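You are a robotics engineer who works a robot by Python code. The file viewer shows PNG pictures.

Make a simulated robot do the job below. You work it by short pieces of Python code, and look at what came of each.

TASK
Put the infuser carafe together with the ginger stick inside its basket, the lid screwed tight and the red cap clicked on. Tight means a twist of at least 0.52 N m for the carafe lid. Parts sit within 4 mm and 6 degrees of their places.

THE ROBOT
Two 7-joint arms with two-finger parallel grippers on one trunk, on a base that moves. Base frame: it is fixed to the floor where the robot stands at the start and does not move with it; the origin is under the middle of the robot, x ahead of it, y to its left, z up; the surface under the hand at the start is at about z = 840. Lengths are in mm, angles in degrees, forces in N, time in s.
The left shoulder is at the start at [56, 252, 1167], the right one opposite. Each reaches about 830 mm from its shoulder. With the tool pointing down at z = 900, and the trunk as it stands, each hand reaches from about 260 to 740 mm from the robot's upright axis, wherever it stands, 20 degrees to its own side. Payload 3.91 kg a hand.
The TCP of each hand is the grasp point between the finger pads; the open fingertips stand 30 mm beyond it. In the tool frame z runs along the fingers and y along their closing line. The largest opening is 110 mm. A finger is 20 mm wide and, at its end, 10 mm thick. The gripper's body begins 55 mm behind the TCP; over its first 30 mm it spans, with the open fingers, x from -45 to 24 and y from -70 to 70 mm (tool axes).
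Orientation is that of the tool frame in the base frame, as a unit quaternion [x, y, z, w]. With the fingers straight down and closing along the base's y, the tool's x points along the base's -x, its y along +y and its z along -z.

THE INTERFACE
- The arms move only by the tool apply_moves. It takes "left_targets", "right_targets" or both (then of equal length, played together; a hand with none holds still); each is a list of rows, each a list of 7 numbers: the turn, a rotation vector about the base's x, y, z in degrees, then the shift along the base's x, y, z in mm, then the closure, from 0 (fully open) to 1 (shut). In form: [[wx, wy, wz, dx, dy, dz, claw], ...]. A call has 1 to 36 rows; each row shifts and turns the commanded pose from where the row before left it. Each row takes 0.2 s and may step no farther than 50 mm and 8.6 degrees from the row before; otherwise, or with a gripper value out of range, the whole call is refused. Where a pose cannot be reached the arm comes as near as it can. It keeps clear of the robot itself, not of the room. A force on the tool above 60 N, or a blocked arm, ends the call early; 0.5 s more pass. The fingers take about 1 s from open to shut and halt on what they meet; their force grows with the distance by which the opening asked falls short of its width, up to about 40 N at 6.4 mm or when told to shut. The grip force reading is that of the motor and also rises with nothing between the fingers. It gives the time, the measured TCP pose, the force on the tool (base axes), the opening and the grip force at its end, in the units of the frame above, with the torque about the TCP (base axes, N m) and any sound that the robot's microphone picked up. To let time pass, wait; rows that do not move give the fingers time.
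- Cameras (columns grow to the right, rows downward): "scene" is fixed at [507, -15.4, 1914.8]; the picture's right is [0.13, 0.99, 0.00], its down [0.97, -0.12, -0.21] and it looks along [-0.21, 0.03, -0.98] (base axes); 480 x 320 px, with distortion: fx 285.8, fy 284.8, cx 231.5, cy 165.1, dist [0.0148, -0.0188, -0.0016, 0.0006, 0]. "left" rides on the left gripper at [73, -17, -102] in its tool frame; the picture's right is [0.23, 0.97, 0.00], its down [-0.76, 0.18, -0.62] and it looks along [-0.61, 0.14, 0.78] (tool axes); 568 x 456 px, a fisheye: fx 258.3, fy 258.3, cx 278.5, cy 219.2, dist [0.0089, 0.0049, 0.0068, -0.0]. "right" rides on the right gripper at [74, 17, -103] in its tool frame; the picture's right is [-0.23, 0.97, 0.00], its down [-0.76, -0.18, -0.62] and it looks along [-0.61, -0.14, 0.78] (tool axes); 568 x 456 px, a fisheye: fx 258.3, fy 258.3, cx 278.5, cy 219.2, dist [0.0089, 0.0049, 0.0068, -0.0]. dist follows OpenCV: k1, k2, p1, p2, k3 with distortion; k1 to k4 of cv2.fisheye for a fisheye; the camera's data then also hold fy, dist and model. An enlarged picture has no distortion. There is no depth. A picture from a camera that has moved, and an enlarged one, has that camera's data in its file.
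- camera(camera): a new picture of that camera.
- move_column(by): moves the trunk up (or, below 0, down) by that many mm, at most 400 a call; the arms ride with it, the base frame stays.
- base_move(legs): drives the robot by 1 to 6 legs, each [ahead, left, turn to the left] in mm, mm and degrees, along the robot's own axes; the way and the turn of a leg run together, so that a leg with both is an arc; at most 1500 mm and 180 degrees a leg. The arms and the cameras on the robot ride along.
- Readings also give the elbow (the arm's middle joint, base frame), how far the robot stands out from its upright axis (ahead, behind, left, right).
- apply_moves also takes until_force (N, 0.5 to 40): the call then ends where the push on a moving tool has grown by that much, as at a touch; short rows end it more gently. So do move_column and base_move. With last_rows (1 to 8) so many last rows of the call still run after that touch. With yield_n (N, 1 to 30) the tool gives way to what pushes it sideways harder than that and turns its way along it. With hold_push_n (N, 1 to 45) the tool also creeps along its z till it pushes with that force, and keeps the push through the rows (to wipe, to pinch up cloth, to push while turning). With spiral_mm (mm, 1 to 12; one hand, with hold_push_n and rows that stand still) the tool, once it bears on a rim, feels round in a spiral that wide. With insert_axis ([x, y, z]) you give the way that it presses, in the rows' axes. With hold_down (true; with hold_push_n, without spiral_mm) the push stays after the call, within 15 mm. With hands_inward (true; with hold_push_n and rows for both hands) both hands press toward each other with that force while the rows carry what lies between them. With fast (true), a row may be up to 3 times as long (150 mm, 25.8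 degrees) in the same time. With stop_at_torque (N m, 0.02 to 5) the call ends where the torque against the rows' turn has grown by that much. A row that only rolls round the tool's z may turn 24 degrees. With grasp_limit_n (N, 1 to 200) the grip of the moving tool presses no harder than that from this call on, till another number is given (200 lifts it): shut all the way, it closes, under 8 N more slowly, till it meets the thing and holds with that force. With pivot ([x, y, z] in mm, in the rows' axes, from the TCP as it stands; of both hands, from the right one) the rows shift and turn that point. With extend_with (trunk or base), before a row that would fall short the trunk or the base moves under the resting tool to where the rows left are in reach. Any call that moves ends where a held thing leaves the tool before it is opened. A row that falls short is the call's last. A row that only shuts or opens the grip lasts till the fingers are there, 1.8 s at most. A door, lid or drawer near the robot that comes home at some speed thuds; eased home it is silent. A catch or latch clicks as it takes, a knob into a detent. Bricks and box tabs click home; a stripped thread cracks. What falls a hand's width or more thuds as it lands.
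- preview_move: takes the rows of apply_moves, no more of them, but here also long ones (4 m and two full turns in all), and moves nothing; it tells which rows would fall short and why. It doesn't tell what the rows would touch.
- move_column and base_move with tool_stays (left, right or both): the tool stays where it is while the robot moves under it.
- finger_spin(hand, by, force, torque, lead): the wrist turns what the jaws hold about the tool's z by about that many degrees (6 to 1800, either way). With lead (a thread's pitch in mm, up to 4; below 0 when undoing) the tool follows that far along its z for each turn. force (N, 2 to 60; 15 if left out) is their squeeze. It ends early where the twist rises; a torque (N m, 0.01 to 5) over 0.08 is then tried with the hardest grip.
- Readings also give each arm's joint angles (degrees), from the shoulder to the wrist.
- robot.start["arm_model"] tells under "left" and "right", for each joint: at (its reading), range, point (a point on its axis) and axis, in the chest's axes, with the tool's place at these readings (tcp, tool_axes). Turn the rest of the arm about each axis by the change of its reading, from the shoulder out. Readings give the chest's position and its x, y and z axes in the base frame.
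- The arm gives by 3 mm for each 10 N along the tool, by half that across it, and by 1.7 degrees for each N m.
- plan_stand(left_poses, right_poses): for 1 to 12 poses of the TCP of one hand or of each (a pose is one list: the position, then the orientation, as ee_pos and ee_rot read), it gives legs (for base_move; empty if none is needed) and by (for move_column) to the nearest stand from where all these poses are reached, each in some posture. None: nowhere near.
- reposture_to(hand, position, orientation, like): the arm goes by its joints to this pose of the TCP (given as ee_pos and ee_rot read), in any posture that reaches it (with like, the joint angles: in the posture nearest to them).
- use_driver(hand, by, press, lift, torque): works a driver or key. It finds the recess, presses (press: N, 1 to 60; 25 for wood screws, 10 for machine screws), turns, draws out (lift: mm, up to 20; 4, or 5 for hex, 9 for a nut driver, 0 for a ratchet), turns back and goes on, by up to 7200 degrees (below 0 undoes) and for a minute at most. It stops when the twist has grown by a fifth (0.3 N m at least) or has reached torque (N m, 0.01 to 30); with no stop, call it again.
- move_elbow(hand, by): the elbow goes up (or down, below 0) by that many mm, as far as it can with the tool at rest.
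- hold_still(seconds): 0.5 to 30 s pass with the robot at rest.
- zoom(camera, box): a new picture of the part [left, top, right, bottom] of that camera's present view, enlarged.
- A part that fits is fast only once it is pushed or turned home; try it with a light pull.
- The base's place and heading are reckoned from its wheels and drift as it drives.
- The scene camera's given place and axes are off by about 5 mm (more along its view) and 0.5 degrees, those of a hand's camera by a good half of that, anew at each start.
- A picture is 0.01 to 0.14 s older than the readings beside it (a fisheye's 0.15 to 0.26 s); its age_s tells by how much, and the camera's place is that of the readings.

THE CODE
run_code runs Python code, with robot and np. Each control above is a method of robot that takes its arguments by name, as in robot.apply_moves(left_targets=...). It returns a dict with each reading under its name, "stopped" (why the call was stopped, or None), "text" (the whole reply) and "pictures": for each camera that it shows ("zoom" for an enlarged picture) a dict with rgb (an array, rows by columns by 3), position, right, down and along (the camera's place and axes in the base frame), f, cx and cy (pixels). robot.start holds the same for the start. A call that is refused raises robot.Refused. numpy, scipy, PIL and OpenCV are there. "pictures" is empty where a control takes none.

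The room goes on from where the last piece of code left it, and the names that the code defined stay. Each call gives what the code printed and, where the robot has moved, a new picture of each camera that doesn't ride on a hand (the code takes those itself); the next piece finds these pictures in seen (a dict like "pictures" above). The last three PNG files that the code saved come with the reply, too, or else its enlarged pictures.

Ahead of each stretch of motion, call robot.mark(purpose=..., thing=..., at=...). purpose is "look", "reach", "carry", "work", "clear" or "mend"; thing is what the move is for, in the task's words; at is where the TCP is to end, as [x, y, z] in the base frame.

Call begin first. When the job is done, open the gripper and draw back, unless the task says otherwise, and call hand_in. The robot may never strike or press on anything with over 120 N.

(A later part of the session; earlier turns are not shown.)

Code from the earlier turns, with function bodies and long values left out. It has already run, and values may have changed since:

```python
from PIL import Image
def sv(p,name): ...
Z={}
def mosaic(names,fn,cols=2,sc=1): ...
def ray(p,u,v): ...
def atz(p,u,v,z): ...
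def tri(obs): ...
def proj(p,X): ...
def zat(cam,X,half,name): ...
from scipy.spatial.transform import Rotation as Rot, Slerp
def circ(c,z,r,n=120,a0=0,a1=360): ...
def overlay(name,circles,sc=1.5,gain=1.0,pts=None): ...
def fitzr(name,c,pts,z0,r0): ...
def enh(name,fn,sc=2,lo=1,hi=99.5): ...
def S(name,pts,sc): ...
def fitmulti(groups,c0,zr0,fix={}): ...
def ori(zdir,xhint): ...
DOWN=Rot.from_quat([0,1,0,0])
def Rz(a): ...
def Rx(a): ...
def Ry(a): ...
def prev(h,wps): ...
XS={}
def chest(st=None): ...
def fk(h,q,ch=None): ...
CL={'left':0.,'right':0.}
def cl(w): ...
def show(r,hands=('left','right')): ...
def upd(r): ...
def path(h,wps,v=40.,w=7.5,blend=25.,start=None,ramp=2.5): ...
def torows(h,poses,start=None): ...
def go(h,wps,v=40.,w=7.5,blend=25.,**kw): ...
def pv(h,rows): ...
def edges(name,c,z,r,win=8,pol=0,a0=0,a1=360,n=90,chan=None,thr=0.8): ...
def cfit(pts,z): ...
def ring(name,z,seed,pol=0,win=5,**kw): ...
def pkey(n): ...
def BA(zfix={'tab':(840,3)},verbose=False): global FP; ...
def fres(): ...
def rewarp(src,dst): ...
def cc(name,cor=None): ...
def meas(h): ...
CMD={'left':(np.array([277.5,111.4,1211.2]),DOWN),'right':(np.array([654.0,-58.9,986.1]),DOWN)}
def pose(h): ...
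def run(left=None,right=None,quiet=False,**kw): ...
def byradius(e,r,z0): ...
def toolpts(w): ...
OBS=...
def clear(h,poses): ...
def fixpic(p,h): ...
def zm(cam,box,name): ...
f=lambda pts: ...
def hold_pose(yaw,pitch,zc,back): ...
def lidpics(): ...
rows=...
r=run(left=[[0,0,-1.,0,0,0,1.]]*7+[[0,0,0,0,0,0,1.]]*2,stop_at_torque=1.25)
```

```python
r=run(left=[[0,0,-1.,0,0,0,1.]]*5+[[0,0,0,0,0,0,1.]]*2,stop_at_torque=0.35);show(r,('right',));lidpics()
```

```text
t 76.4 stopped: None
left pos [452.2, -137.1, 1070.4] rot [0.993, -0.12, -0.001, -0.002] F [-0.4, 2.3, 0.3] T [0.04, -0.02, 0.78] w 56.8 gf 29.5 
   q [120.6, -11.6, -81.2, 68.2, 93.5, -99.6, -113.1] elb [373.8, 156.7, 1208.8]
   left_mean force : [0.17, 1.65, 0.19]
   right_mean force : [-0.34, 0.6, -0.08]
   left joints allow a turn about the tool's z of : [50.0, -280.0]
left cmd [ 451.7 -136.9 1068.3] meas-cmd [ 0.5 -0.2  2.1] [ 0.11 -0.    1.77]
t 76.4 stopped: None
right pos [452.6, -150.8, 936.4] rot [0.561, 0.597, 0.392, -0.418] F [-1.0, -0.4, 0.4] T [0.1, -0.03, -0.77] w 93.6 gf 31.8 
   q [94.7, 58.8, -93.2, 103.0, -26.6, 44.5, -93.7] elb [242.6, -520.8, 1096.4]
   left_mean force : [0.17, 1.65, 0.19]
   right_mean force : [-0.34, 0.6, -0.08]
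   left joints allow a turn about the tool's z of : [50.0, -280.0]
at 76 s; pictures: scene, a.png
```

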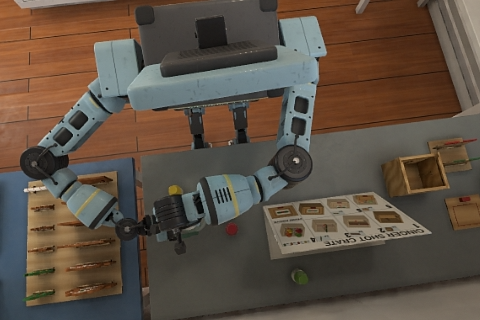

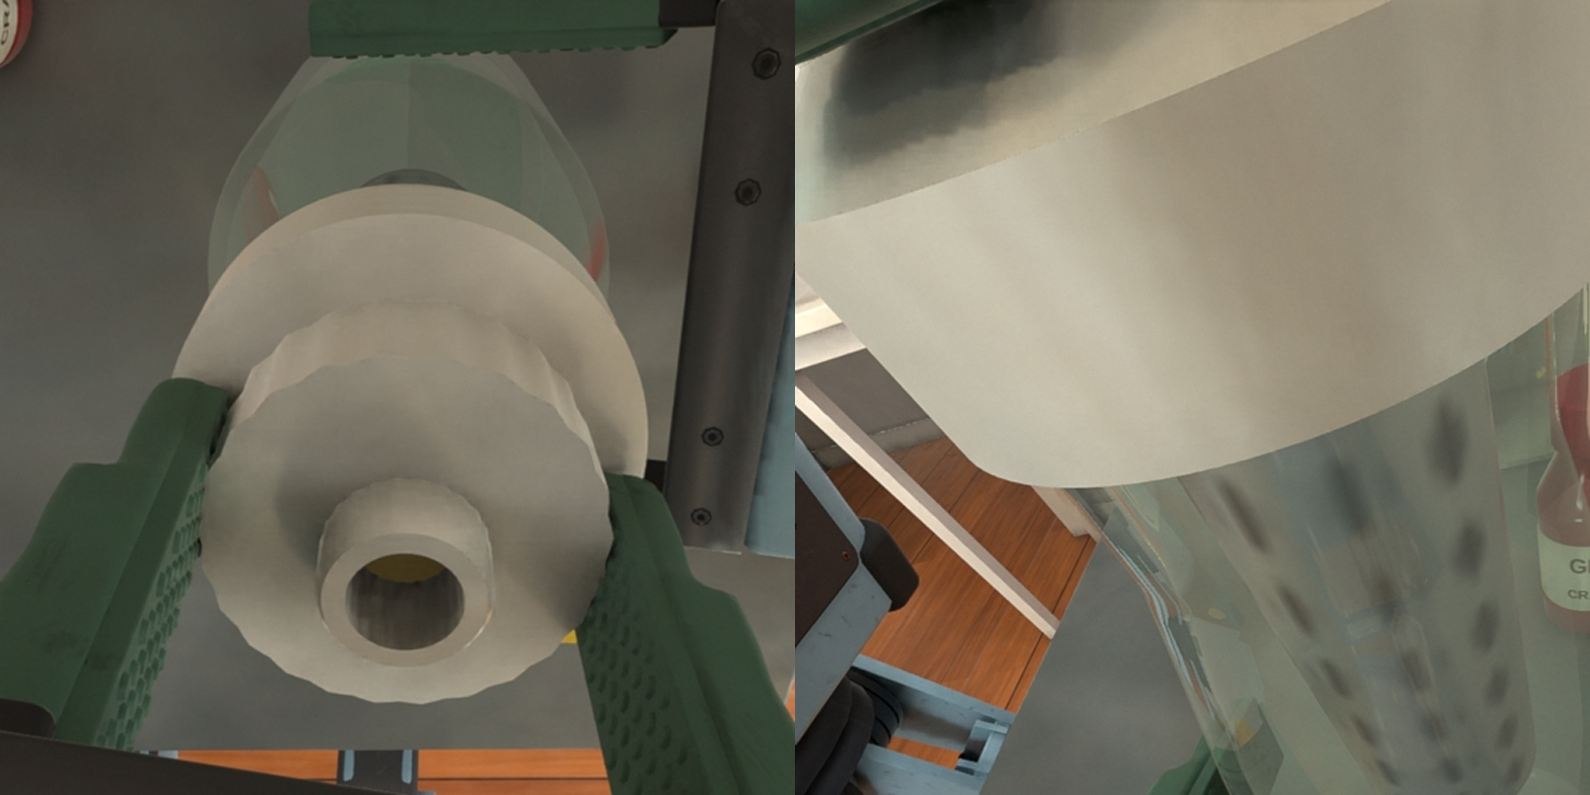

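```python
OBS['car']=[(451.3,-137.2,47,968),(451.3,-137.2,42,985),(451.3,-137.2,39.5,1037),(451.3,-137.2,30,1060),(451.3,-137.2,12,1072)];OBS.pop('lid')
CMD['left']=(np.array([451.7,-137.0,1070.]),CMD['left'][1])
P,R=pose('left');RR=ori(Rz(15).apply([0,-np.sin(np.radians(35)),-np.cos(np.radians(35))]),Rz(15).apply([0,1,0]))
sl=Slerp([0,1],Rot.concatenate([R,RR]));CL['left']=cl(80)
ps=path('left',[(P+[0,3,55],sl(.05),0.),([385,45,1145],RR,0.)],v=35,w=8.3,blend=25)
print(len(ps),clear('left',ps[2:]));rows=[[0,0,0,0,0,0,cl(80)]]+torows('left',ps);t=pv('left',rows);print(t)
if t.startswith('every'):
    robot.mark(purpose='clear',thing='lid',at=[385,45,1145])
    r=run(left=rows);show(r,('right',))
    zat('left',[451,-137,1040],50,'l_top');zat('scene',[451,-137,1060],27,'s_top');mosaic([overlay('l_top',[],1.3,1.2),overlay('s_top',[],2,1.2)],'a.png')
CAP=XS['cap'][:2];print(XS['cap'])
P,R=pose('right');CL['right']=0.
for yaw in (30,40,50):
    RC=Rz(yaw)*DOWN;sl=Slerp([0,1],Rot.concatenate([R,RC]))
    psr=path('right',[(P+[6,-70,45],sl(.03),0.),([450,-275,985],sl(.55),cl(70)),([CAP[0],CAP[1]-3,935],RC,cl(54))],v=35,w=8.2,blend=30)
    print(yaw,len(psr),clear('right',psr[3:]),clear('right',[(np.r_[CAP,874],RC,cl(50))]),pv('right',torows('right',psr)))
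    print(prev('right',[(p,r_) for p,r_,_ in psr[3::4]]+[(np.r_[CAP,874],RC),(np.r_[CAP,1120],RC),([451,-137,1120],RC),([451,-137,1090],RC)]))
```

```text
19 {'car': (33.7, 3)}
every row is in reach
t 81.3 stopped: None
left pos [383.4, 46.0, 1143.7] rot [0.577, 0.76, -0.183, 0.237] F [0.5, 0.0, 0.2] T [0.02, -0.01, -0.01] w 110.1 gf 0.0 
   q [120.4, 39.8, -70.7, 126.3, 99.6, -71.8, 15.7] elb [326.9, 442.2, 1205.2]
   left joints allow a turn about the tool's z of : [190.0, -160.0]
left cmd [ 385.   45. 1145.] meas-cmd [-1.6  1.  -1.3] [0.08 0.3  0.5 ]
t 81.3 stopped: None
right pos [452.2, -150.8, 936.4] rot [0.554, 0.604, 0.387, -0.422] F [-0.6, 0.7, 0.2] T [-0.02, 0.0, 0.02] w 93.6 gf 32.0 
   q [94.8, 58.2, -93.3, 102.1, -26.6, 46.1, -94.0] elb [243.1, -521.2, 1099.5]
   left joints allow a turn about the tool's z of : [190.0, -160.0]
[ 440.56 -253.91  858.11]
30 20 {'yel': (39.2, 0), 'car': (12.4, 16), 'cap': (45.8, 16), 'gb': (37.9, 0)} {'yel': (24.6, 0), 'car': (3.7, 0), 'cap': (8.8, 0), 'table': (3.0, 0)} every row is in reach
every row is in reach
40 21 {'yel': (39.1, 0), 'car': (17.4, 14), 'cap': (45.9, 17), 'gb': (36.6, 0)} {'yel': (23.9, 0), 'car': (13.6, 0), 'cap': (8.9, 0), 'table': (3.0, 0)} every row is in reach
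every row is in reach
50 22 {'yel': (38.9, 0), 'car': (16.6, 4), 'cap': (45.9, 18), 'gb': (35.3, 0)} {'yel': (28.1, 0), 'car': (18.9, 0), 'cap': (9.0, 0), 'table': (3.0, 0)} every row is in reach
every row is in reach
at 81 s; pictures: scene, a.png
```

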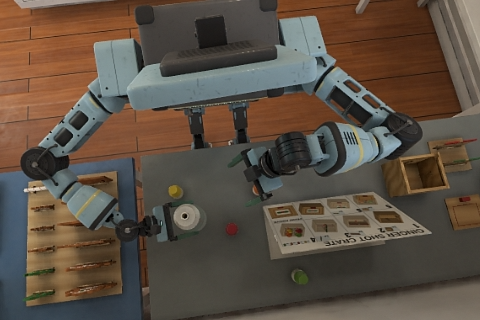

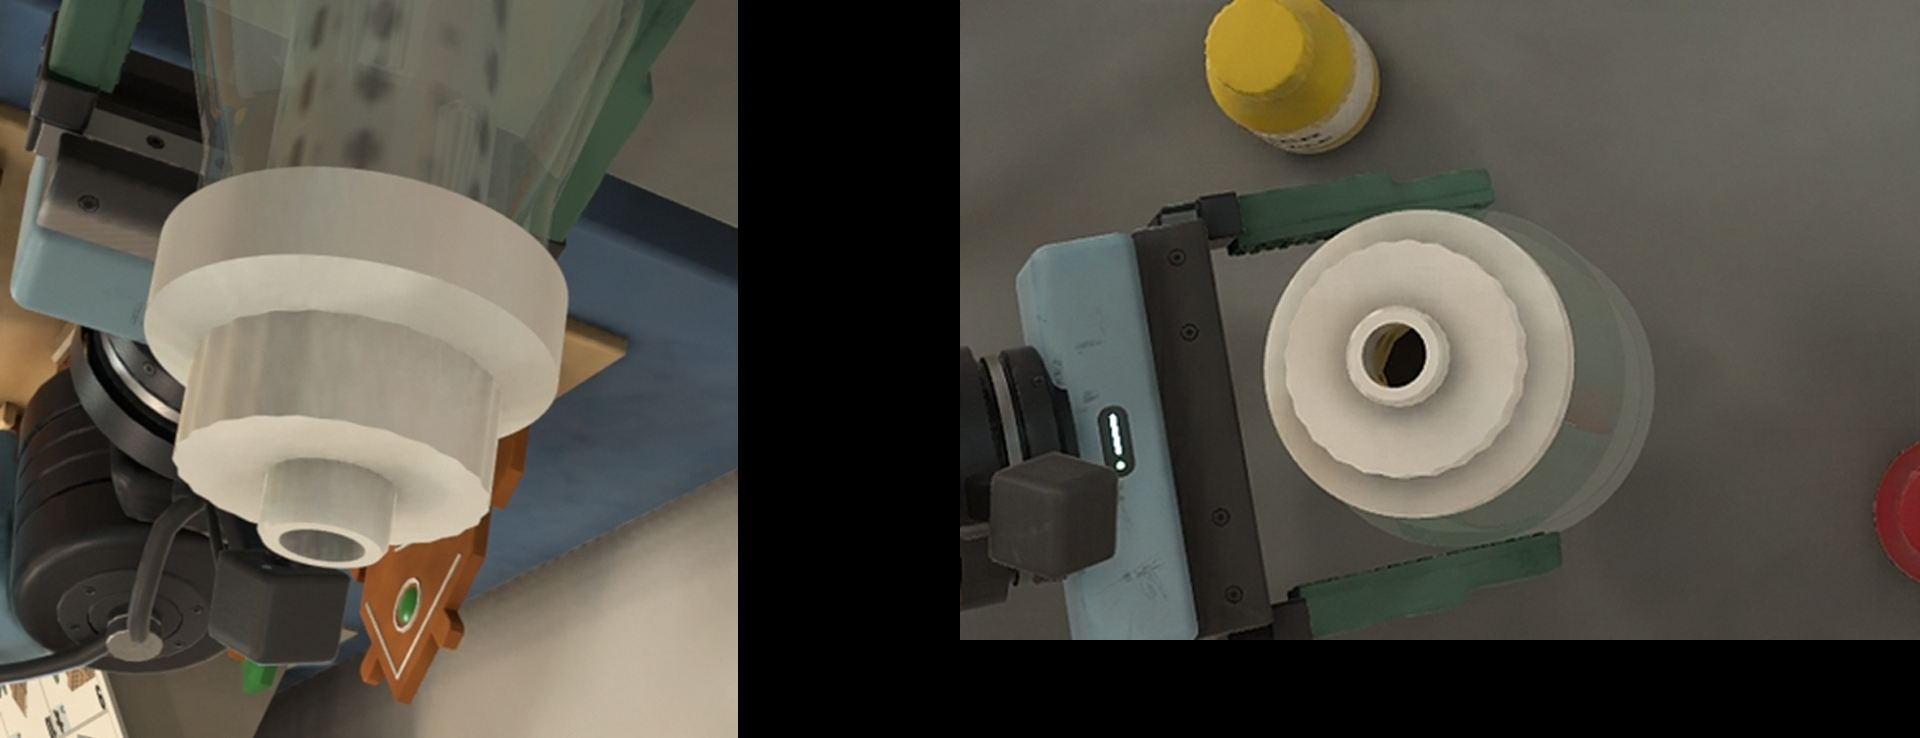

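```python
P,R=pose('right');RC=Rz(48)*DOWN;sl=Slerp([0,1],Rot.concatenate([R,RC]));CL['right']=0.
psr=path('right',[(P+[6,-72,45],sl(.0),0.),([452,-285,988],sl(.55),cl(70)),([CAP[0],CAP[1]-5,928],RC,cl(54))],v=35,w=8.3,blend=25)
print(len(psr),[clear('right',[p]).get('car') for p in psr],clear('right',psr))
rows=[[0,0,0,0,0,0,0.]]+torows('right',psr);t=pv('right',rows);print(t)
if t.startswith('every') and clear('right',psr)['car'][0]>6.5:
    robot.mark(purpose='clear',thing='carafe',at=[float(a) for a in P])
    r=run(right=rows[:1],quiet=True)
    robot.mark(purpose='reach',thing='red cap',at=[float(CAP[0]),float(CAP[1]),874])
    r=run(right=rows[1:])
    zat('right',[CAP[0],CAP[1],850],48,'r_cap3');enh('r_cap3','a.png',2)
    Z['r_full']=robot.camera(camera='right')['pictures']['right'];zat('scene',[451,-170,1060],33,'s_top2');mosaic(['r_full',overlay('s_top2',[],1.5,1.2)],'b.png')
```

```text
23 [(7.9, 0), (8.0, 0), (16.6, 0), (29.0, 0), (29.3, 0), (26.2, 0), (24.4, 0), (24.3, 0), (24.3, 0), (26.4, 0), (31.0, 0), (37.6, 0), (43.2, 0), (45.9, 0), (44.4, 0), (43.4, 0), (39.2, 0), (30.6, 0), (25.7, 0), (25.3, 0), (27.5, 0), (30.3, 0), (28.7, 0)] {'yel': (20.1, 0), 'car': (7.9, 0), 'cap': (38.8, 22), 'table': (57.0, 22), 'gb': (19.2, 1)}
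every row is in reach
t 86.8 stopped: None
right pos [441.0, -259.5, 927.9] rot [-0.405, 0.914, 0.001, 0.002] F [-0.5, -0.2, -0.3] T [0.0, -0.04, 0.02] w 54.6 gf 0.0 
   q [109.4, 56.3, -93.1, 116.9, -95.4, 84.6, -167.0] elb [264.3, -509.0, 1145.5]
   right joints allow a turn about the tool's z of : [340.0, 0.0]
right cmd [ 440.56 -258.91  928.  ] meas-cmd [ 0.44 -0.59 -0.1 ] [ 0.2  -0.16 -0.2 ]
at 87 s; pictures: scene, a.png, b.png
```

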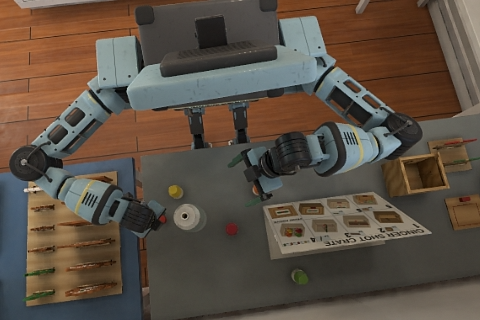

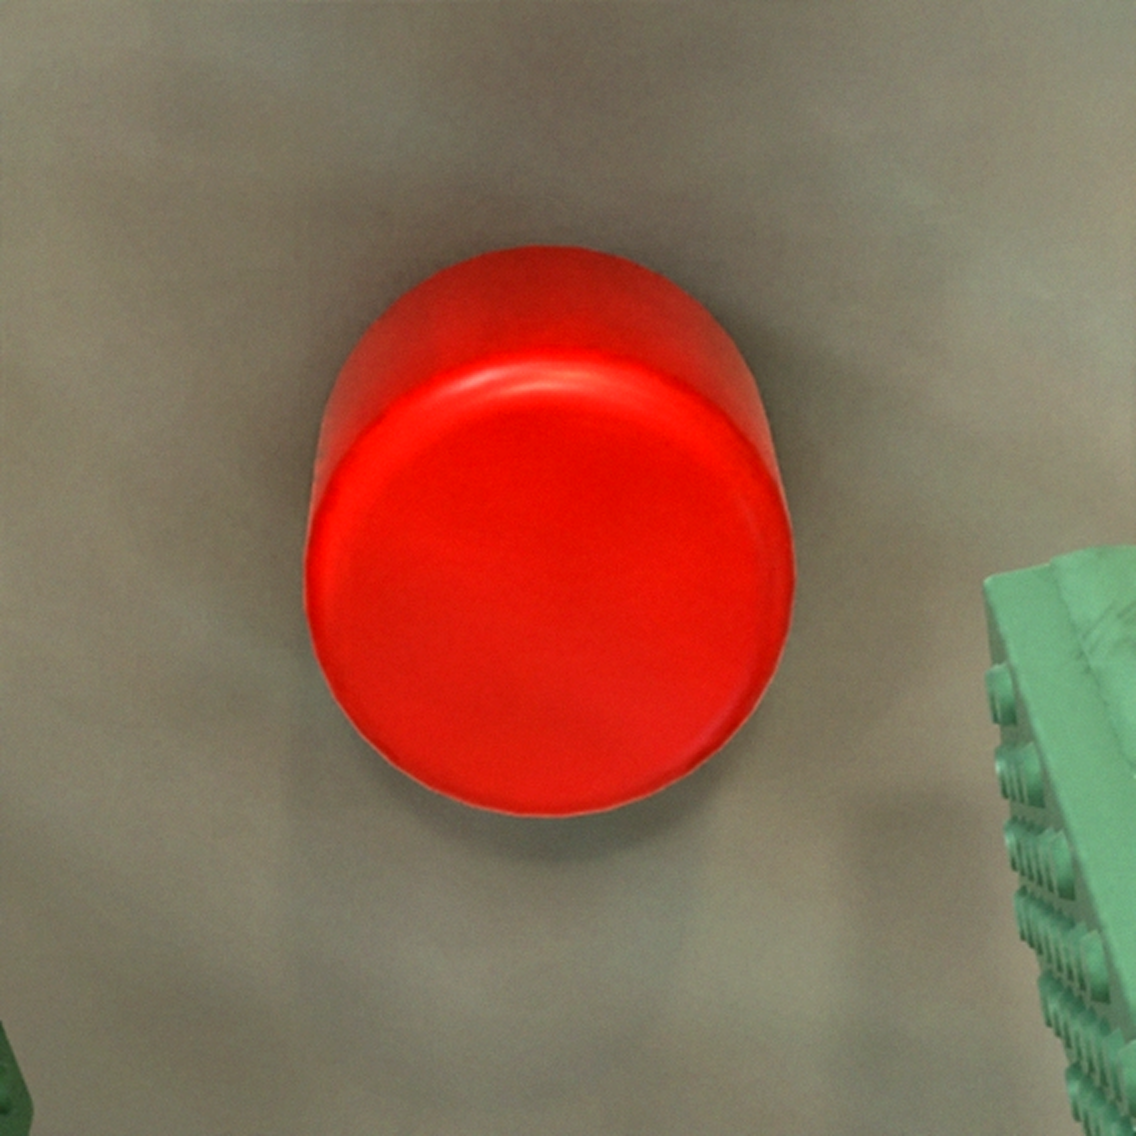

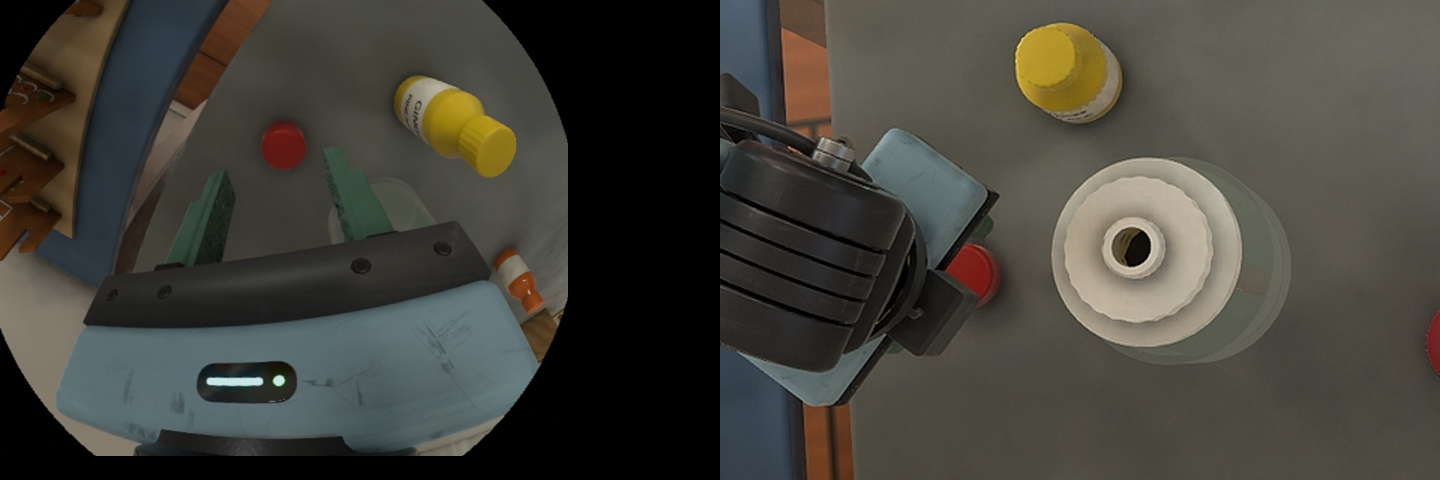

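```python
RED=[1,-.5,-.5]
def capedges(n,c,zt,zb,win=10):
    d=np.array(c)[:2]-cc(n)['position'][:2];a=np.degrees(np.arctan2(d[1],d[0]))
    return edges(n,c,zt,15.8,win,-1,a-85,a+85,24,chan=RED),edges(n,c,zb,15.8,win,-1,a+125,a+235,14,chan=RED)
T=[];B=[]
for n in ['r_cap3','r_cap2','r_cap','s_in','l_rim']:
    t_,b_=capedges(n,CAP,856.5,840.5,14 if n=='r_cap3' else 7);T+=t_;B+=b_;print(n,len(t_),len(b_),cfit(t_,856.5)[0],cfit(b_,840)[0])
print(fitmulti([T,B],CAP,[(856,15.8),(840,15.8)]))
t_,b_=capedges('r_cap3',CAP,856.5,840.5,14);print(fitmulti([t_,b_],CAP,[(856,15.8),(840,15.8)],{4:840}))
_,es,xs=ring('s_top2',1071.5,(451.2,-137.5,7.9),1);_,e_,_=ring('s_top',1071.5,(451.2,-137.5,7.9),1)
zat('left',[451,-137,1060],42,'l_top2');_,elt,_=ring('l_top2',1071.5,(451.2,-137.5,7.9),1)
print(fitmulti([es+elt],xs[:2],[(1071.5,7.9)]))
```

```text
r_cap3 24 14 [ 441.42 -252.8    16.08] [ 440.22 -253.75   15.92]
r_cap2 16 14 [ 442.59 -255.47   16.  ] [ 442.38 -254.71   16.1 ]
r_cap 11 14 [ 443.2  -255.39   16.05] [ 442.91 -254.98   16.24]
s_in 24 14 [ 440.53 -254.44   15.9 ] [ 439.76 -257.84   15.76]
l_rim 24 14 [ 442.49 -256.35   15.74] [ 440.79 -253.65   16.14]
(array([ 440.72, -254.24,  859.49,   15.74,  836.13,   13.69]), np.float64(2.54), np.float64(0.92))
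(array([ 440.21, -253.75,  859.95,   15.77,  840.  ,   15.91]), np.float64(0.08), np.float64(0.03))
s_top2 z 1071.5 [ 451.19 -136.92    7.84] n 90 med 0.01
s_top z 1071.5 [ 451.34 -137.      7.88] n 90 med 0.01
l_top2 z 1071.5 [ 452.05 -139.48    8.02] n 90 med 0.06
(array([ 451.14, -136.81, 1072.52,    7.89]), np.float64(0.25), np.float64(0.12))
at 87 s; pictures: 252_zoom.png
```

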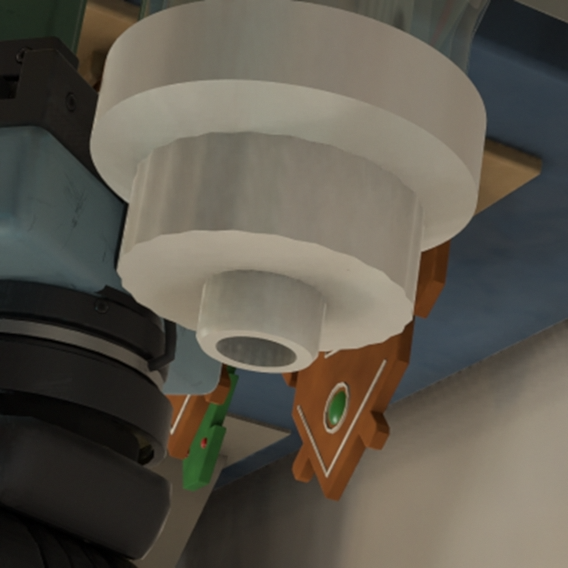

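```python
RC=Rz(45)*DOWN
psr=path('right',[([440.2,-253.7,874],RC,cl(46))],v=18);print(clear('right',psr))
rows=torows('right',psr)+[[0,0,0,0,0,0,cl(46)]]*2+[[0,0,0,0,0,0,1.]];t=pv('right',rows);print(t)
if t.startswith('every'):
    r=run(right=rows,grasp_limit_n=38)
    P,R=pose('right');zat('right',P+[0,0,-24],70,'r_cap4');enh('r_cap4','a.png',1.5)
    psr=path('right',[(P+[0,-8,60],RC,None),(P+[2,8,215],Rz(38)*DOWN,None),([449,-180,1126],Rz(33)*DOWN,None),([451.2,-136.9,1121],Rz(30)*DOWN,None)],v=35,blend=30)
    print(len(psr),[clear('right',[p]).get('car') for p in psr],pv('right',torows('right',psr)))
```

```text
{'yel': (25.4, 5), 'car': (19.4, 5), 'cap': (6.6, 5), 'table': (3.0, 5)}
every row is in reach
t 88.9 stopped: None
right pos [440.0, -254.7, 874.8] rot [-0.381, 0.925, 0.002, 0.002] F [-0.4, -0.4, 1.0] T [-0.05, 0.01, 0.01] w 30.9 gf 39.4 
   q [104.2, 54.2, -96.6, 114.3, -101.2, 79.1, -163.4] elb [271.1, -506.5, 1127.6]
   left_mean force : [0.19, 0.12, 0.0]
   right_mean force : [0.05, -0.05, 0.03]
   right joints allow a turn about the tool's z of : [340.0, -10.0]
right cmd [ 440.2 -253.7  874. ] meas-cmd [-0.2 -1.   0.8] [ 0.3  -0.12 -0.23]
13 [(20.0, 0), (21.9, 0), (28.6, 0), (29.1, 0), (27.2, 0), (35.8, 0), (55.8, 0), (52.3, 0), (40.6, 0), (29.5, 0), (21.4, 0), (19.7, 0), (19.0, 0)] every row is in reach
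at 89 s; pictures: scene, a.png
```

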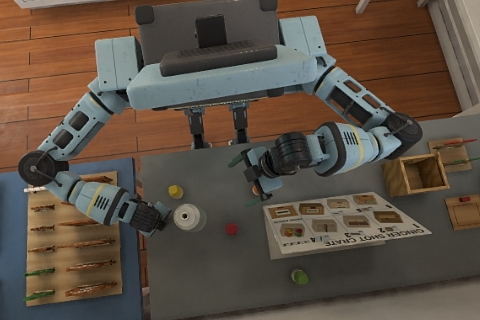

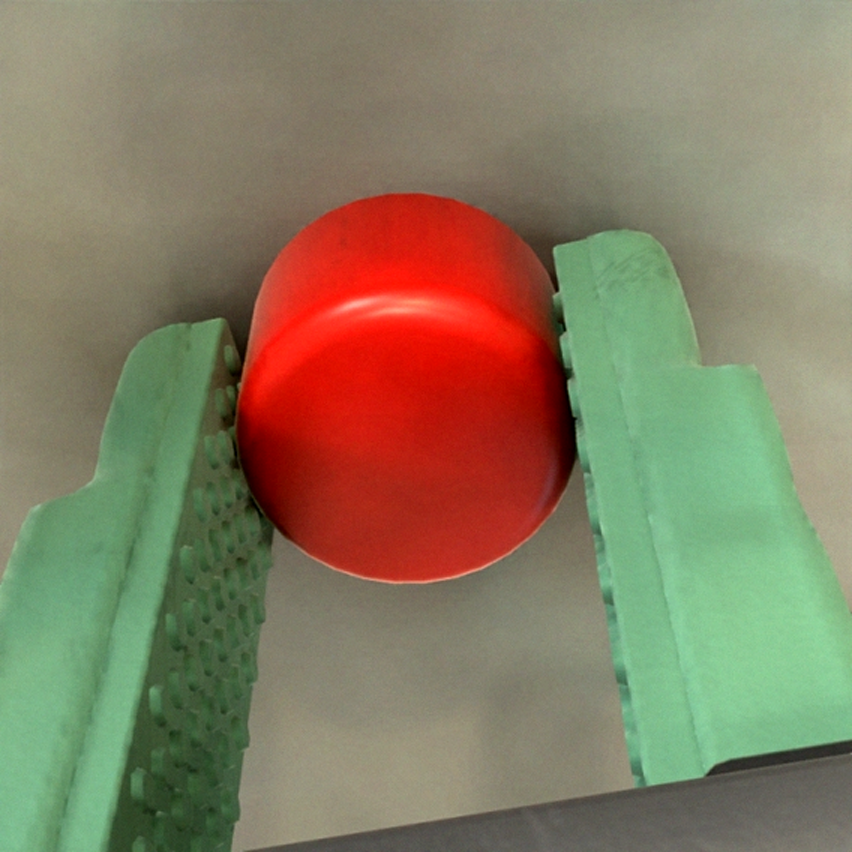

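```python
robot.mark(purpose='carry',thing='red cap',at=[451.2,-136.9,1097])
r=run(right=torows('right',psr))
P,R=pose('right');zat('right',P+[0,0,-45],90,'r_cap5');zat('left',[451,-137,1075],45,'l_cap5')
Pt=Z['r_cap5']['tool'][0]
t_,b_=capedges('r_cap5',Pt,Pt[2]-14.3,Pt[2]-34.3,8);xc=fitmulti([t_[3:-3],b_],Pt[:2],[(Pt[2]-14,15.8),(Pt[2]-34,15.9)],{3:15.77,5:15.91});print(xc,Pt)
SP=np.array([451.2,-136.9])
_,esk,xk=ring('r_cap5',1035,(*SP,39.3),0,win=4,a0=120,a1=270,thr=.3)
mosaic([overlay(n,[(SP,1072.3,11.2),(SP,1060.3,29.3),(SP,1035,39.3),(xc[0][:2],xc[0][4],15.9)],1.6,1.1) for n in ['r_cap5','l_cap5']],'a.png')
```

```text
t 91.8 stopped: None
right pos [452.3, -136.8, 1120.3] rot [-0.26, 0.966, 0.0, 0.0] F [-0.7, 1.0, -0.1] T [0.02, 0.01, 0.0] w 30.9 gf 40.0 
   q [128.8, 34.5, -83.6, 105.2, -73.9, 100.6, -137.2] elb [338.1, -414.1, 1246.0]
   right joints allow a turn about the tool's z of : [330.0, -30.0]
right cmd [ 451.2 -136.9 1121. ] meas-cmd [ 1.1  0.1 -0.7] [-0.    0.    0.13]
(array([ 451.95, -136.41, 1105.14,   15.77, 1083.14,   15.91]), np.float64(0.34), np.float64(0.1)) [ 451.58 -136.87 1120.75]
r_cap5 z 1035 [ 450.8  -136.67   38.87] n 48 med 0.25
at 92 s; pictures: scene, a.png
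```

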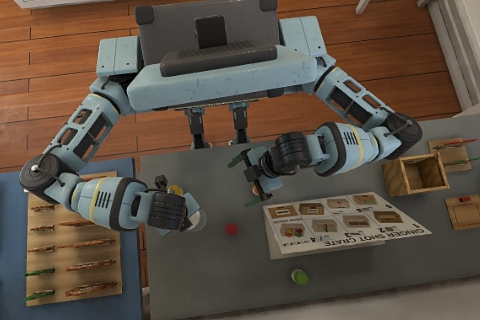

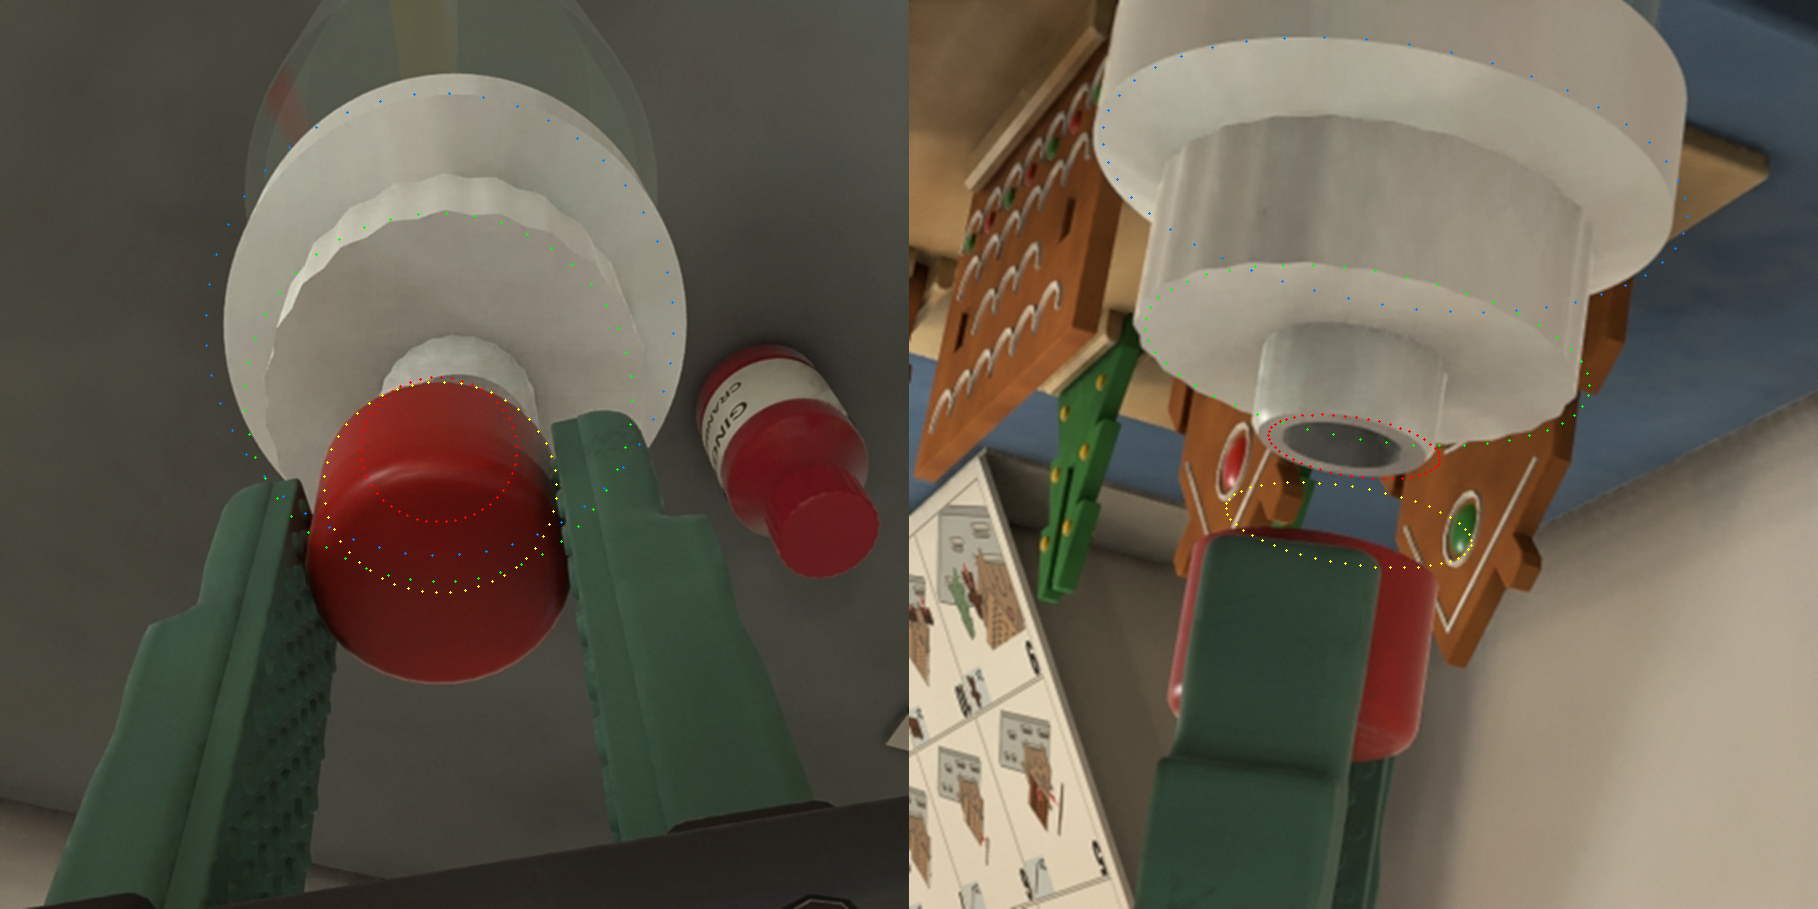

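```python
r=upd(robot.hold_still(seconds=0.5));show(r,('right',))
def cappics(fn='a.png'):
    P,R=pose('right');zat('right',P+[0,0,-45],90,'r_cap5');zat('left',[451,-137,1075],45,'l_cap5')
    Pt=Z['r_cap5']['tool'][0]
    mosaic([overlay(n,[(SP,1072.3,11.2),(SP,1060.3,29.3),(SP,1035,39.3),(Pt,Pt[2]-34.3,15.9)],1.6,1.1) for n in ['r_cap5','l_cap5']],fn);print(Pt)
cappics()
```

```text
t 92.3 stopped: None
right pos [452.2, -137.2, 1120.2] rot [-0.26, 0.966, 0.002, 0.001] F [-0.7, -0.4, 0.6] T [-0.02, 0.01, 0.0] w 30.9 gf 39.8 
   q [128.8, 34.6, -83.6, 105.2, -74.0, 100.6, -137.2] elb [333.7, -415.6, 1241.9]
   left_mean force : [0.07, 0.07, -0.04]
   right_mean force : [0.25, 0.21, 0.32]
[ 451.55 -137.01 1120.72]
at 92 s; pictures: scene, a.png
```

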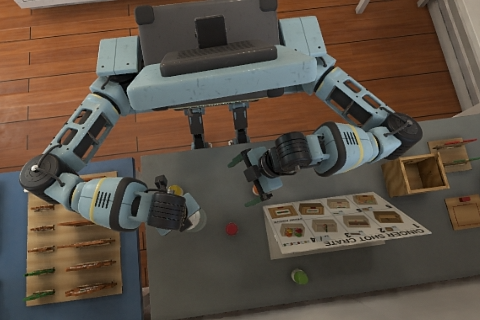

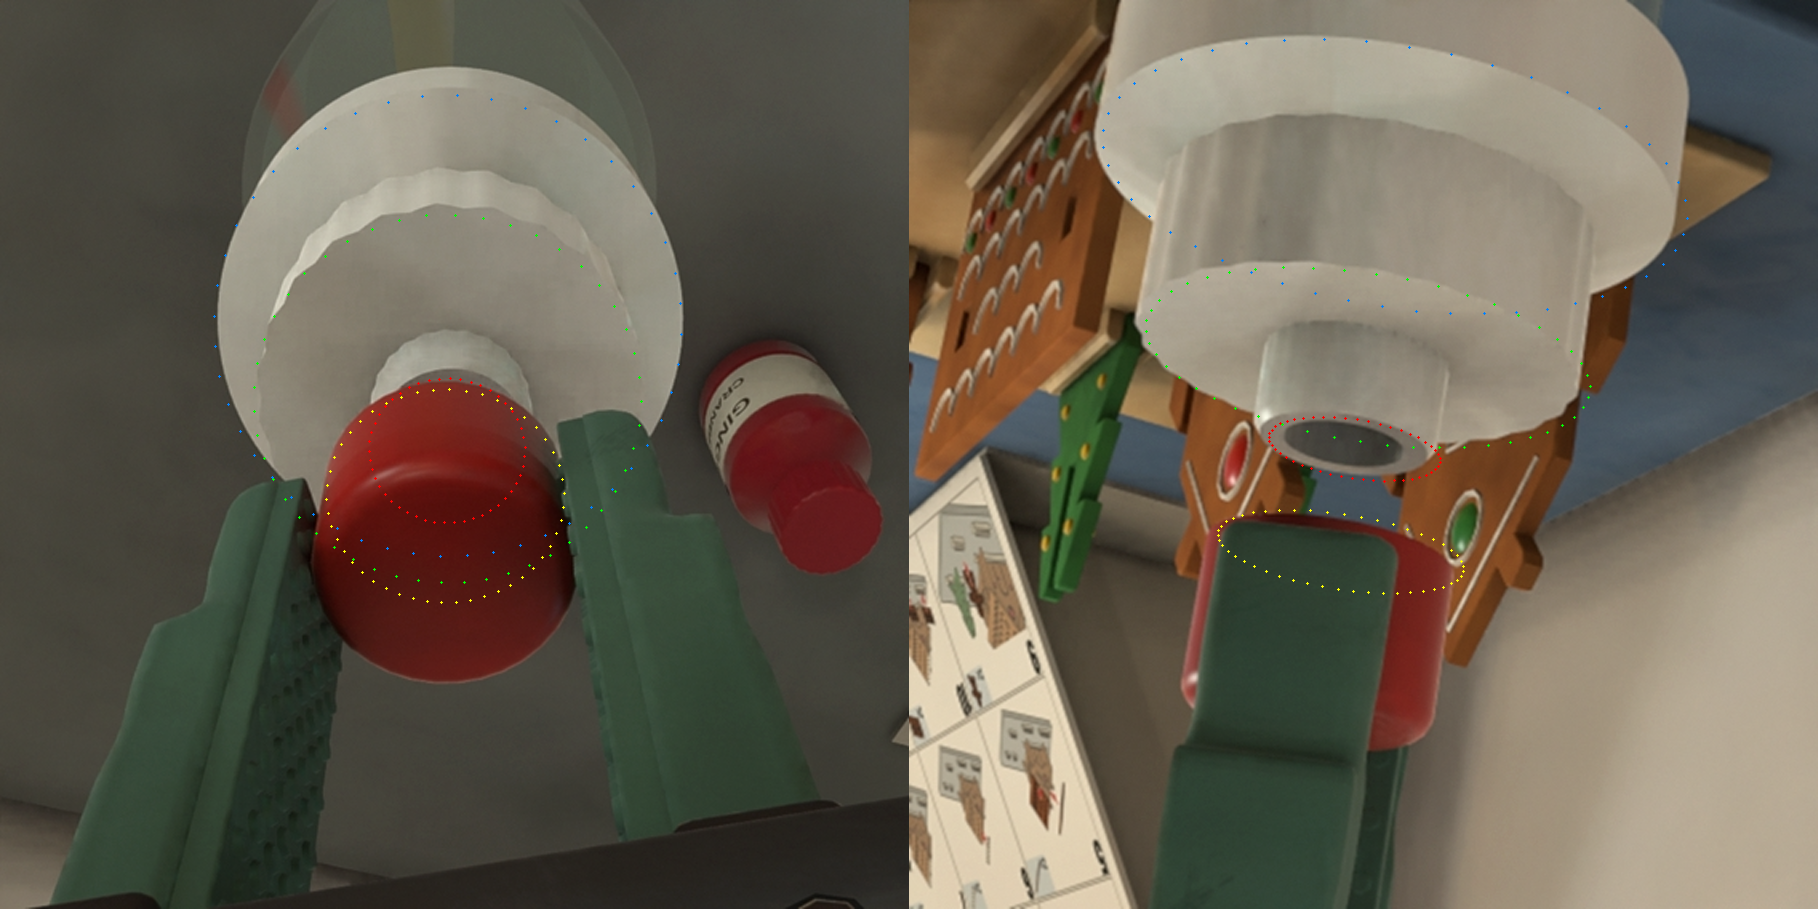

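```python
r=run(right=[[0,0,0,.3,.5,-4,1.]]+[[0,0,0,0,0,-4,1.]]*2+[[0,0,0,0,0,-1.5,1.]]*14,until_force=6)
cappics()
```

```text
t 96.1 stopped: stopped in row 16 (right hand): the force on the tool changed by as much as was asked; the commanded pose now lies on the row's line, as far along as the tool got
right pos [451.8, -137.1, 1094.4] rot [-0.26, 0.966, 0.002, 0.001] F [-0.7, 0.1, 0.7] T [0.03, -0.04, 0.01] w 30.9 gf 40.2 
   q [126.2, 35.1, -84.6, 107.1, -76.5, 98.6, -136.5] elb [339.5, -418.9, 1229.2]
   right joints allow a turn about the tool's z of : [330.0, -30.0]
   stopped in row 16 (right hand) : the force on the tool changed by as much as was asked; the commanded pose now lies on the row's line, as far along as the tool got
right cmd [ 451.8 -137.1 1094.4] meas-cmd [0. 0. 0.] [0. 0. 0.]
[ 451.8 -137.1 1094.4]
at 96 s; pictures: scene, a.png
```

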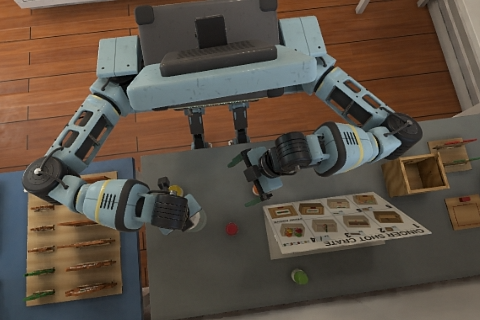

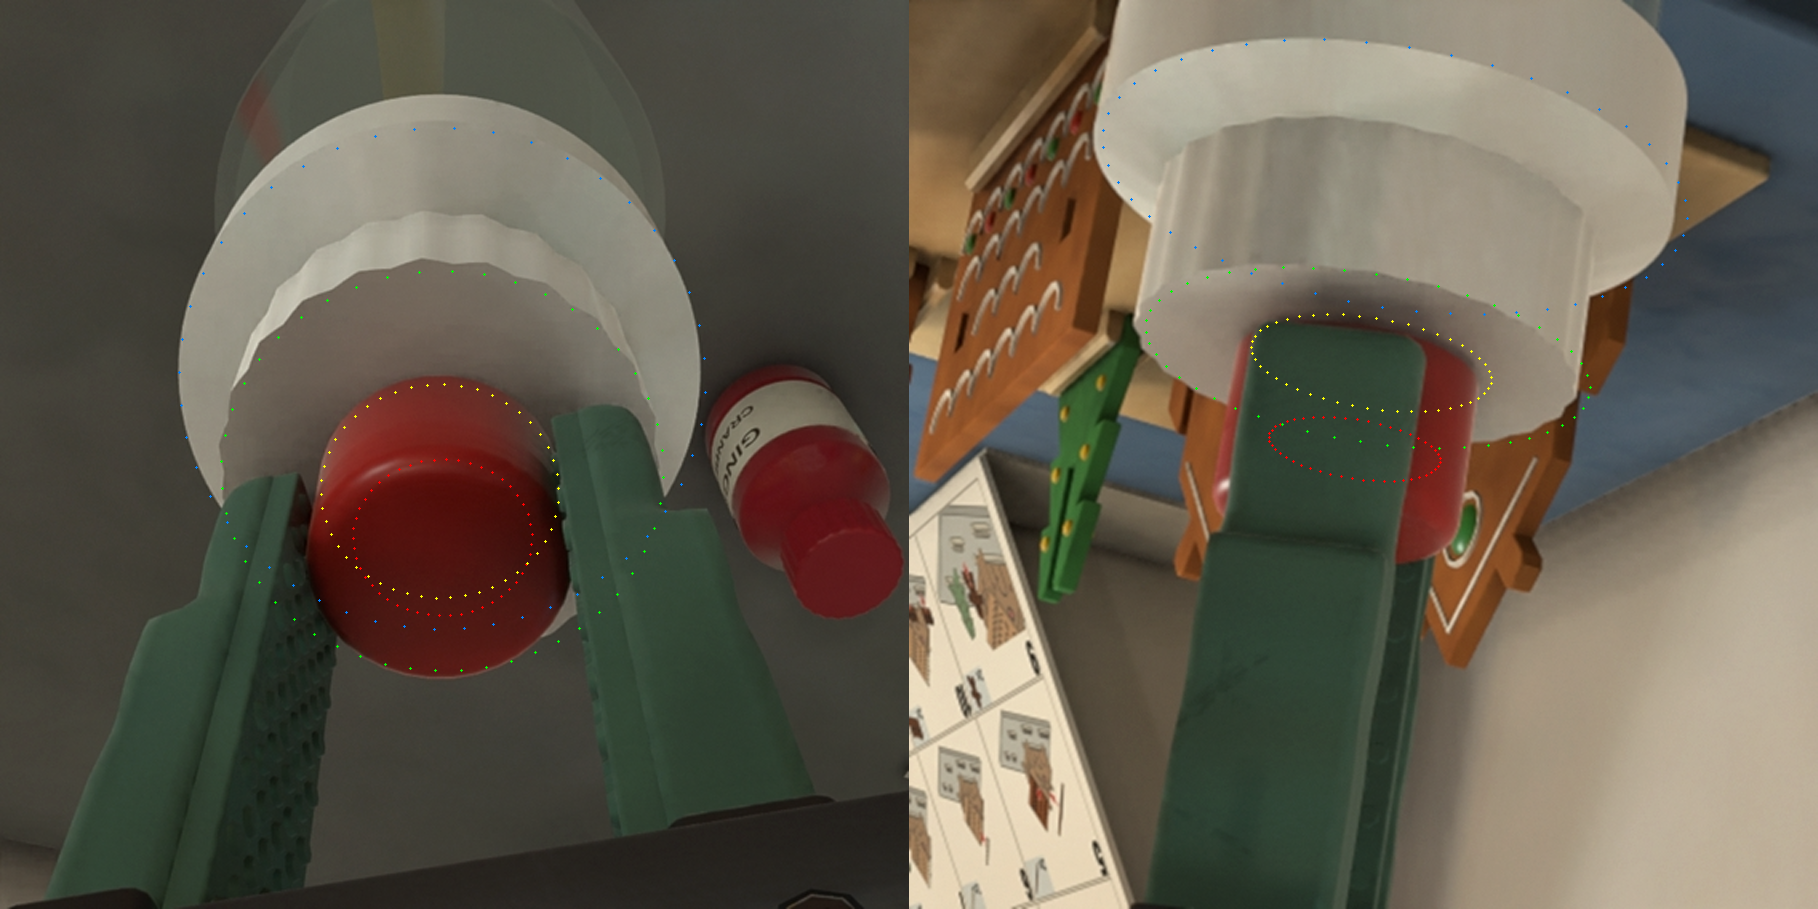

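```python
robot.mark(purpose='work',thing='red cap',at=[451.5,-136.8,1092])
r=run(right=[[0,0,0,0,0,-1.25,1.]]*7+[[0,0,0,0,0,0,1.]]*2)
cappics()
```

```text
t 97.9 stopped: None
right pos [451.9, -136.5, 1091.8] rot [-0.26, 0.966, 0.001, 0.003] F [-2.8, -1.2, 15.6] T [-0.09, 0.14, -0.02] w 30.9 gf 40.1 
   q [125.9, 35.2, -84.6, 107.3, -76.9, 98.5, -136.5] elb [336.0, -418.7, 1229.3]
   left_mean force : [0.03, -0.12, 0.16]
   right_mean force : [-1.39, -0.98, 15.62]
   right joints allow a turn about the tool's z of : [330.0, -30.0]
   heard : snap
right cmd [ 451.8  -137.1  1085.65] meas-cmd [0.1  0.6  6.15] [-0.05 -0.25 -0.  ]
[ 451.83 -136.89 1087.8 ]
at 98 s; pictures: scene, a.png
```

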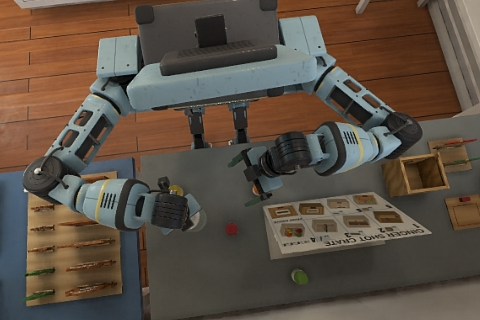

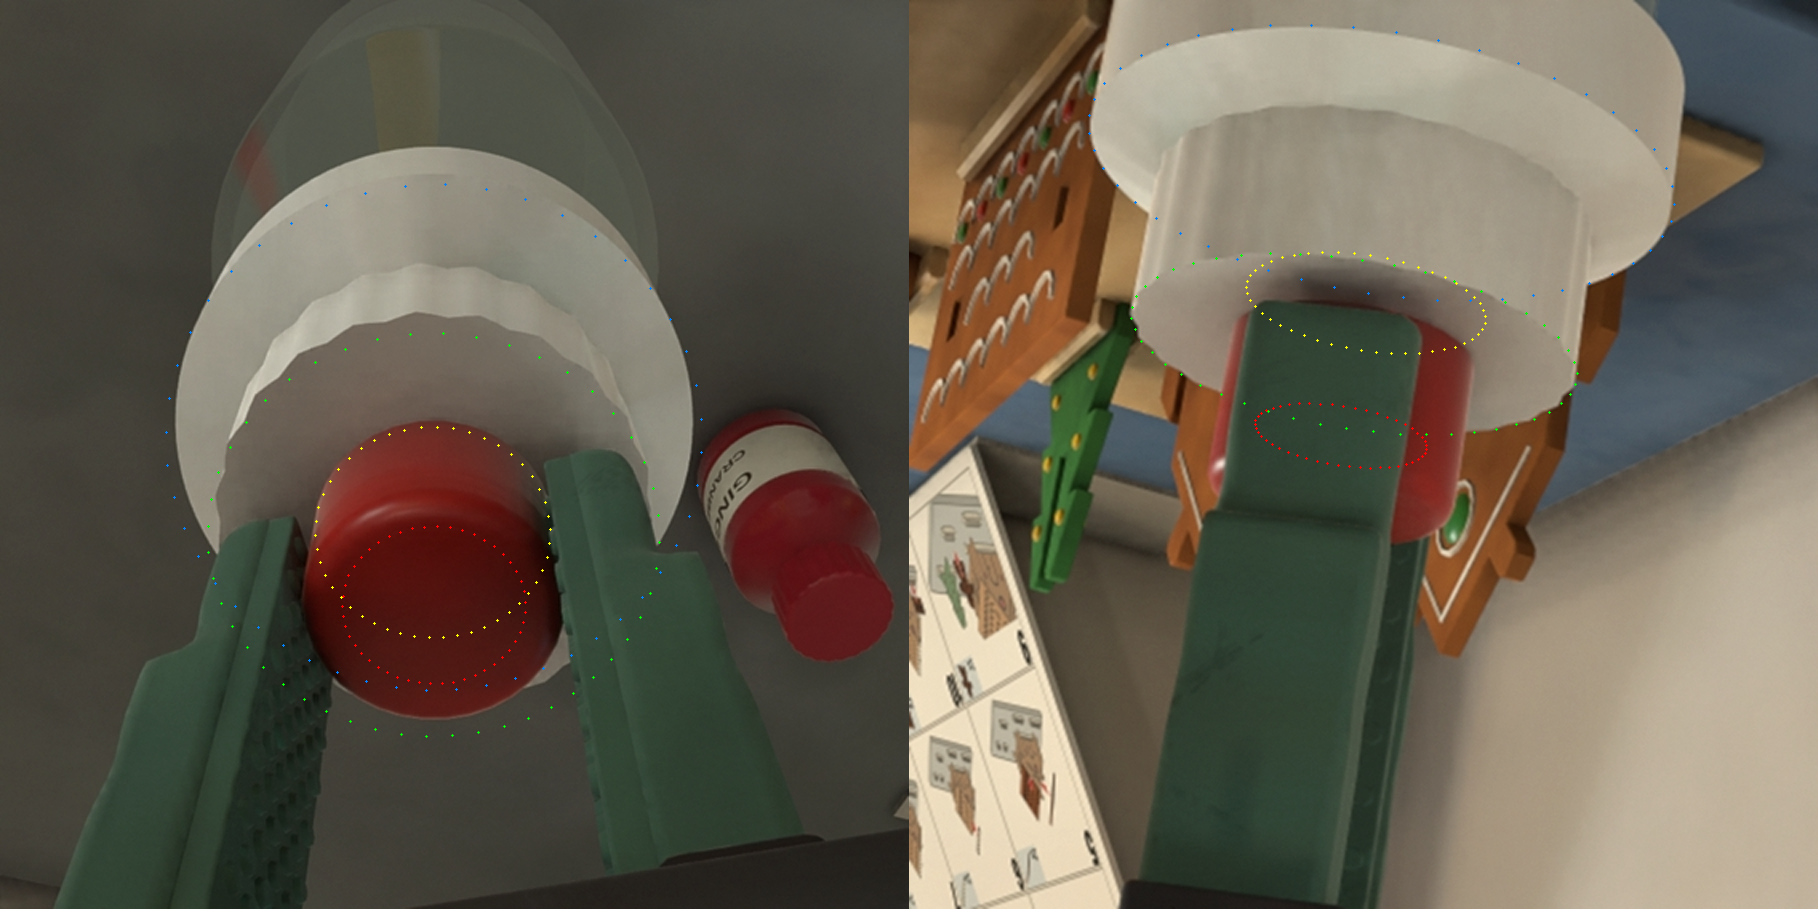

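```python
r=run(right=[[0,0,0,0,0,2.2,1.],[0,0,0,0,0,2.2,1.],[0,0,0,0,0,1.4,1.]]+[[0,0,0,0,0,0,1.]]*4)
```

```text
t 99.4 stopped: None
right pos [451.8, -136.5, 1091.9] rot [-0.258, 0.966, 0.0, 0.003] F [-0.6, -0.1, 4.2] T [-0.01, 0.03, -0.01] w 30.9 gf 39.6 
   q [126.0, 35.2, -84.5, 107.4, -76.9, 98.5, -136.3] elb [336.0, -418.7, 1229.3]
   left_mean force : [0.01, 0.02, 0.3]
   right_mean force : [-0.45, -0.34, 4.48]
   right joints allow a turn about the tool's z of : [330.0, -30.0]
right cmd [ 451.8  -137.1  1091.45] meas-cmd [0.   0.6  0.45] [-0.16 -0.28 -0.22]
at 99 s; pictures: scene
```

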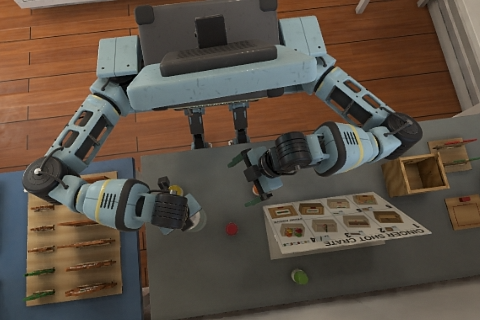

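```python
r=run(right=[[0,0,0,0,0,2.,1.],[0,0,0,0,0,1.9,1.]]+[[0,0,0,0,0,0,1.]]*4)
zat('left',[451,-137,1075],45,'l_cap6');Image.fromarray(Z['l_cap6']['rgb']).rotate(180).save('a.png')
```

```text
t 100.7 stopped: None
right pos [453.6, -136.2, 1092.5] rot [-0.259, 0.966, 0.002, 0.001] F [0.1, 0.5, -5.7] T [0.01, 0.08, 0.0] w 30.9 gf 40.5 
   q [126.0, 35.1, -84.5, 107.1, -76.8, 98.7, -136.6] elb [338.7, -417.6, 1227.3]
   left_mean force : [-0.08, -0.19, 0.14]
   right_mean force : [-0.58, -0.18, -5.1]
   right joints allow a turn about the tool's z of : [330.0, -30.0]
right cmd [ 451.8  -137.1  1095.35] meas-cmd [ 1.8   0.9  -2.85] [ 0.    0.   -0.11]
at 101 s; pictures: scene, a.png
```

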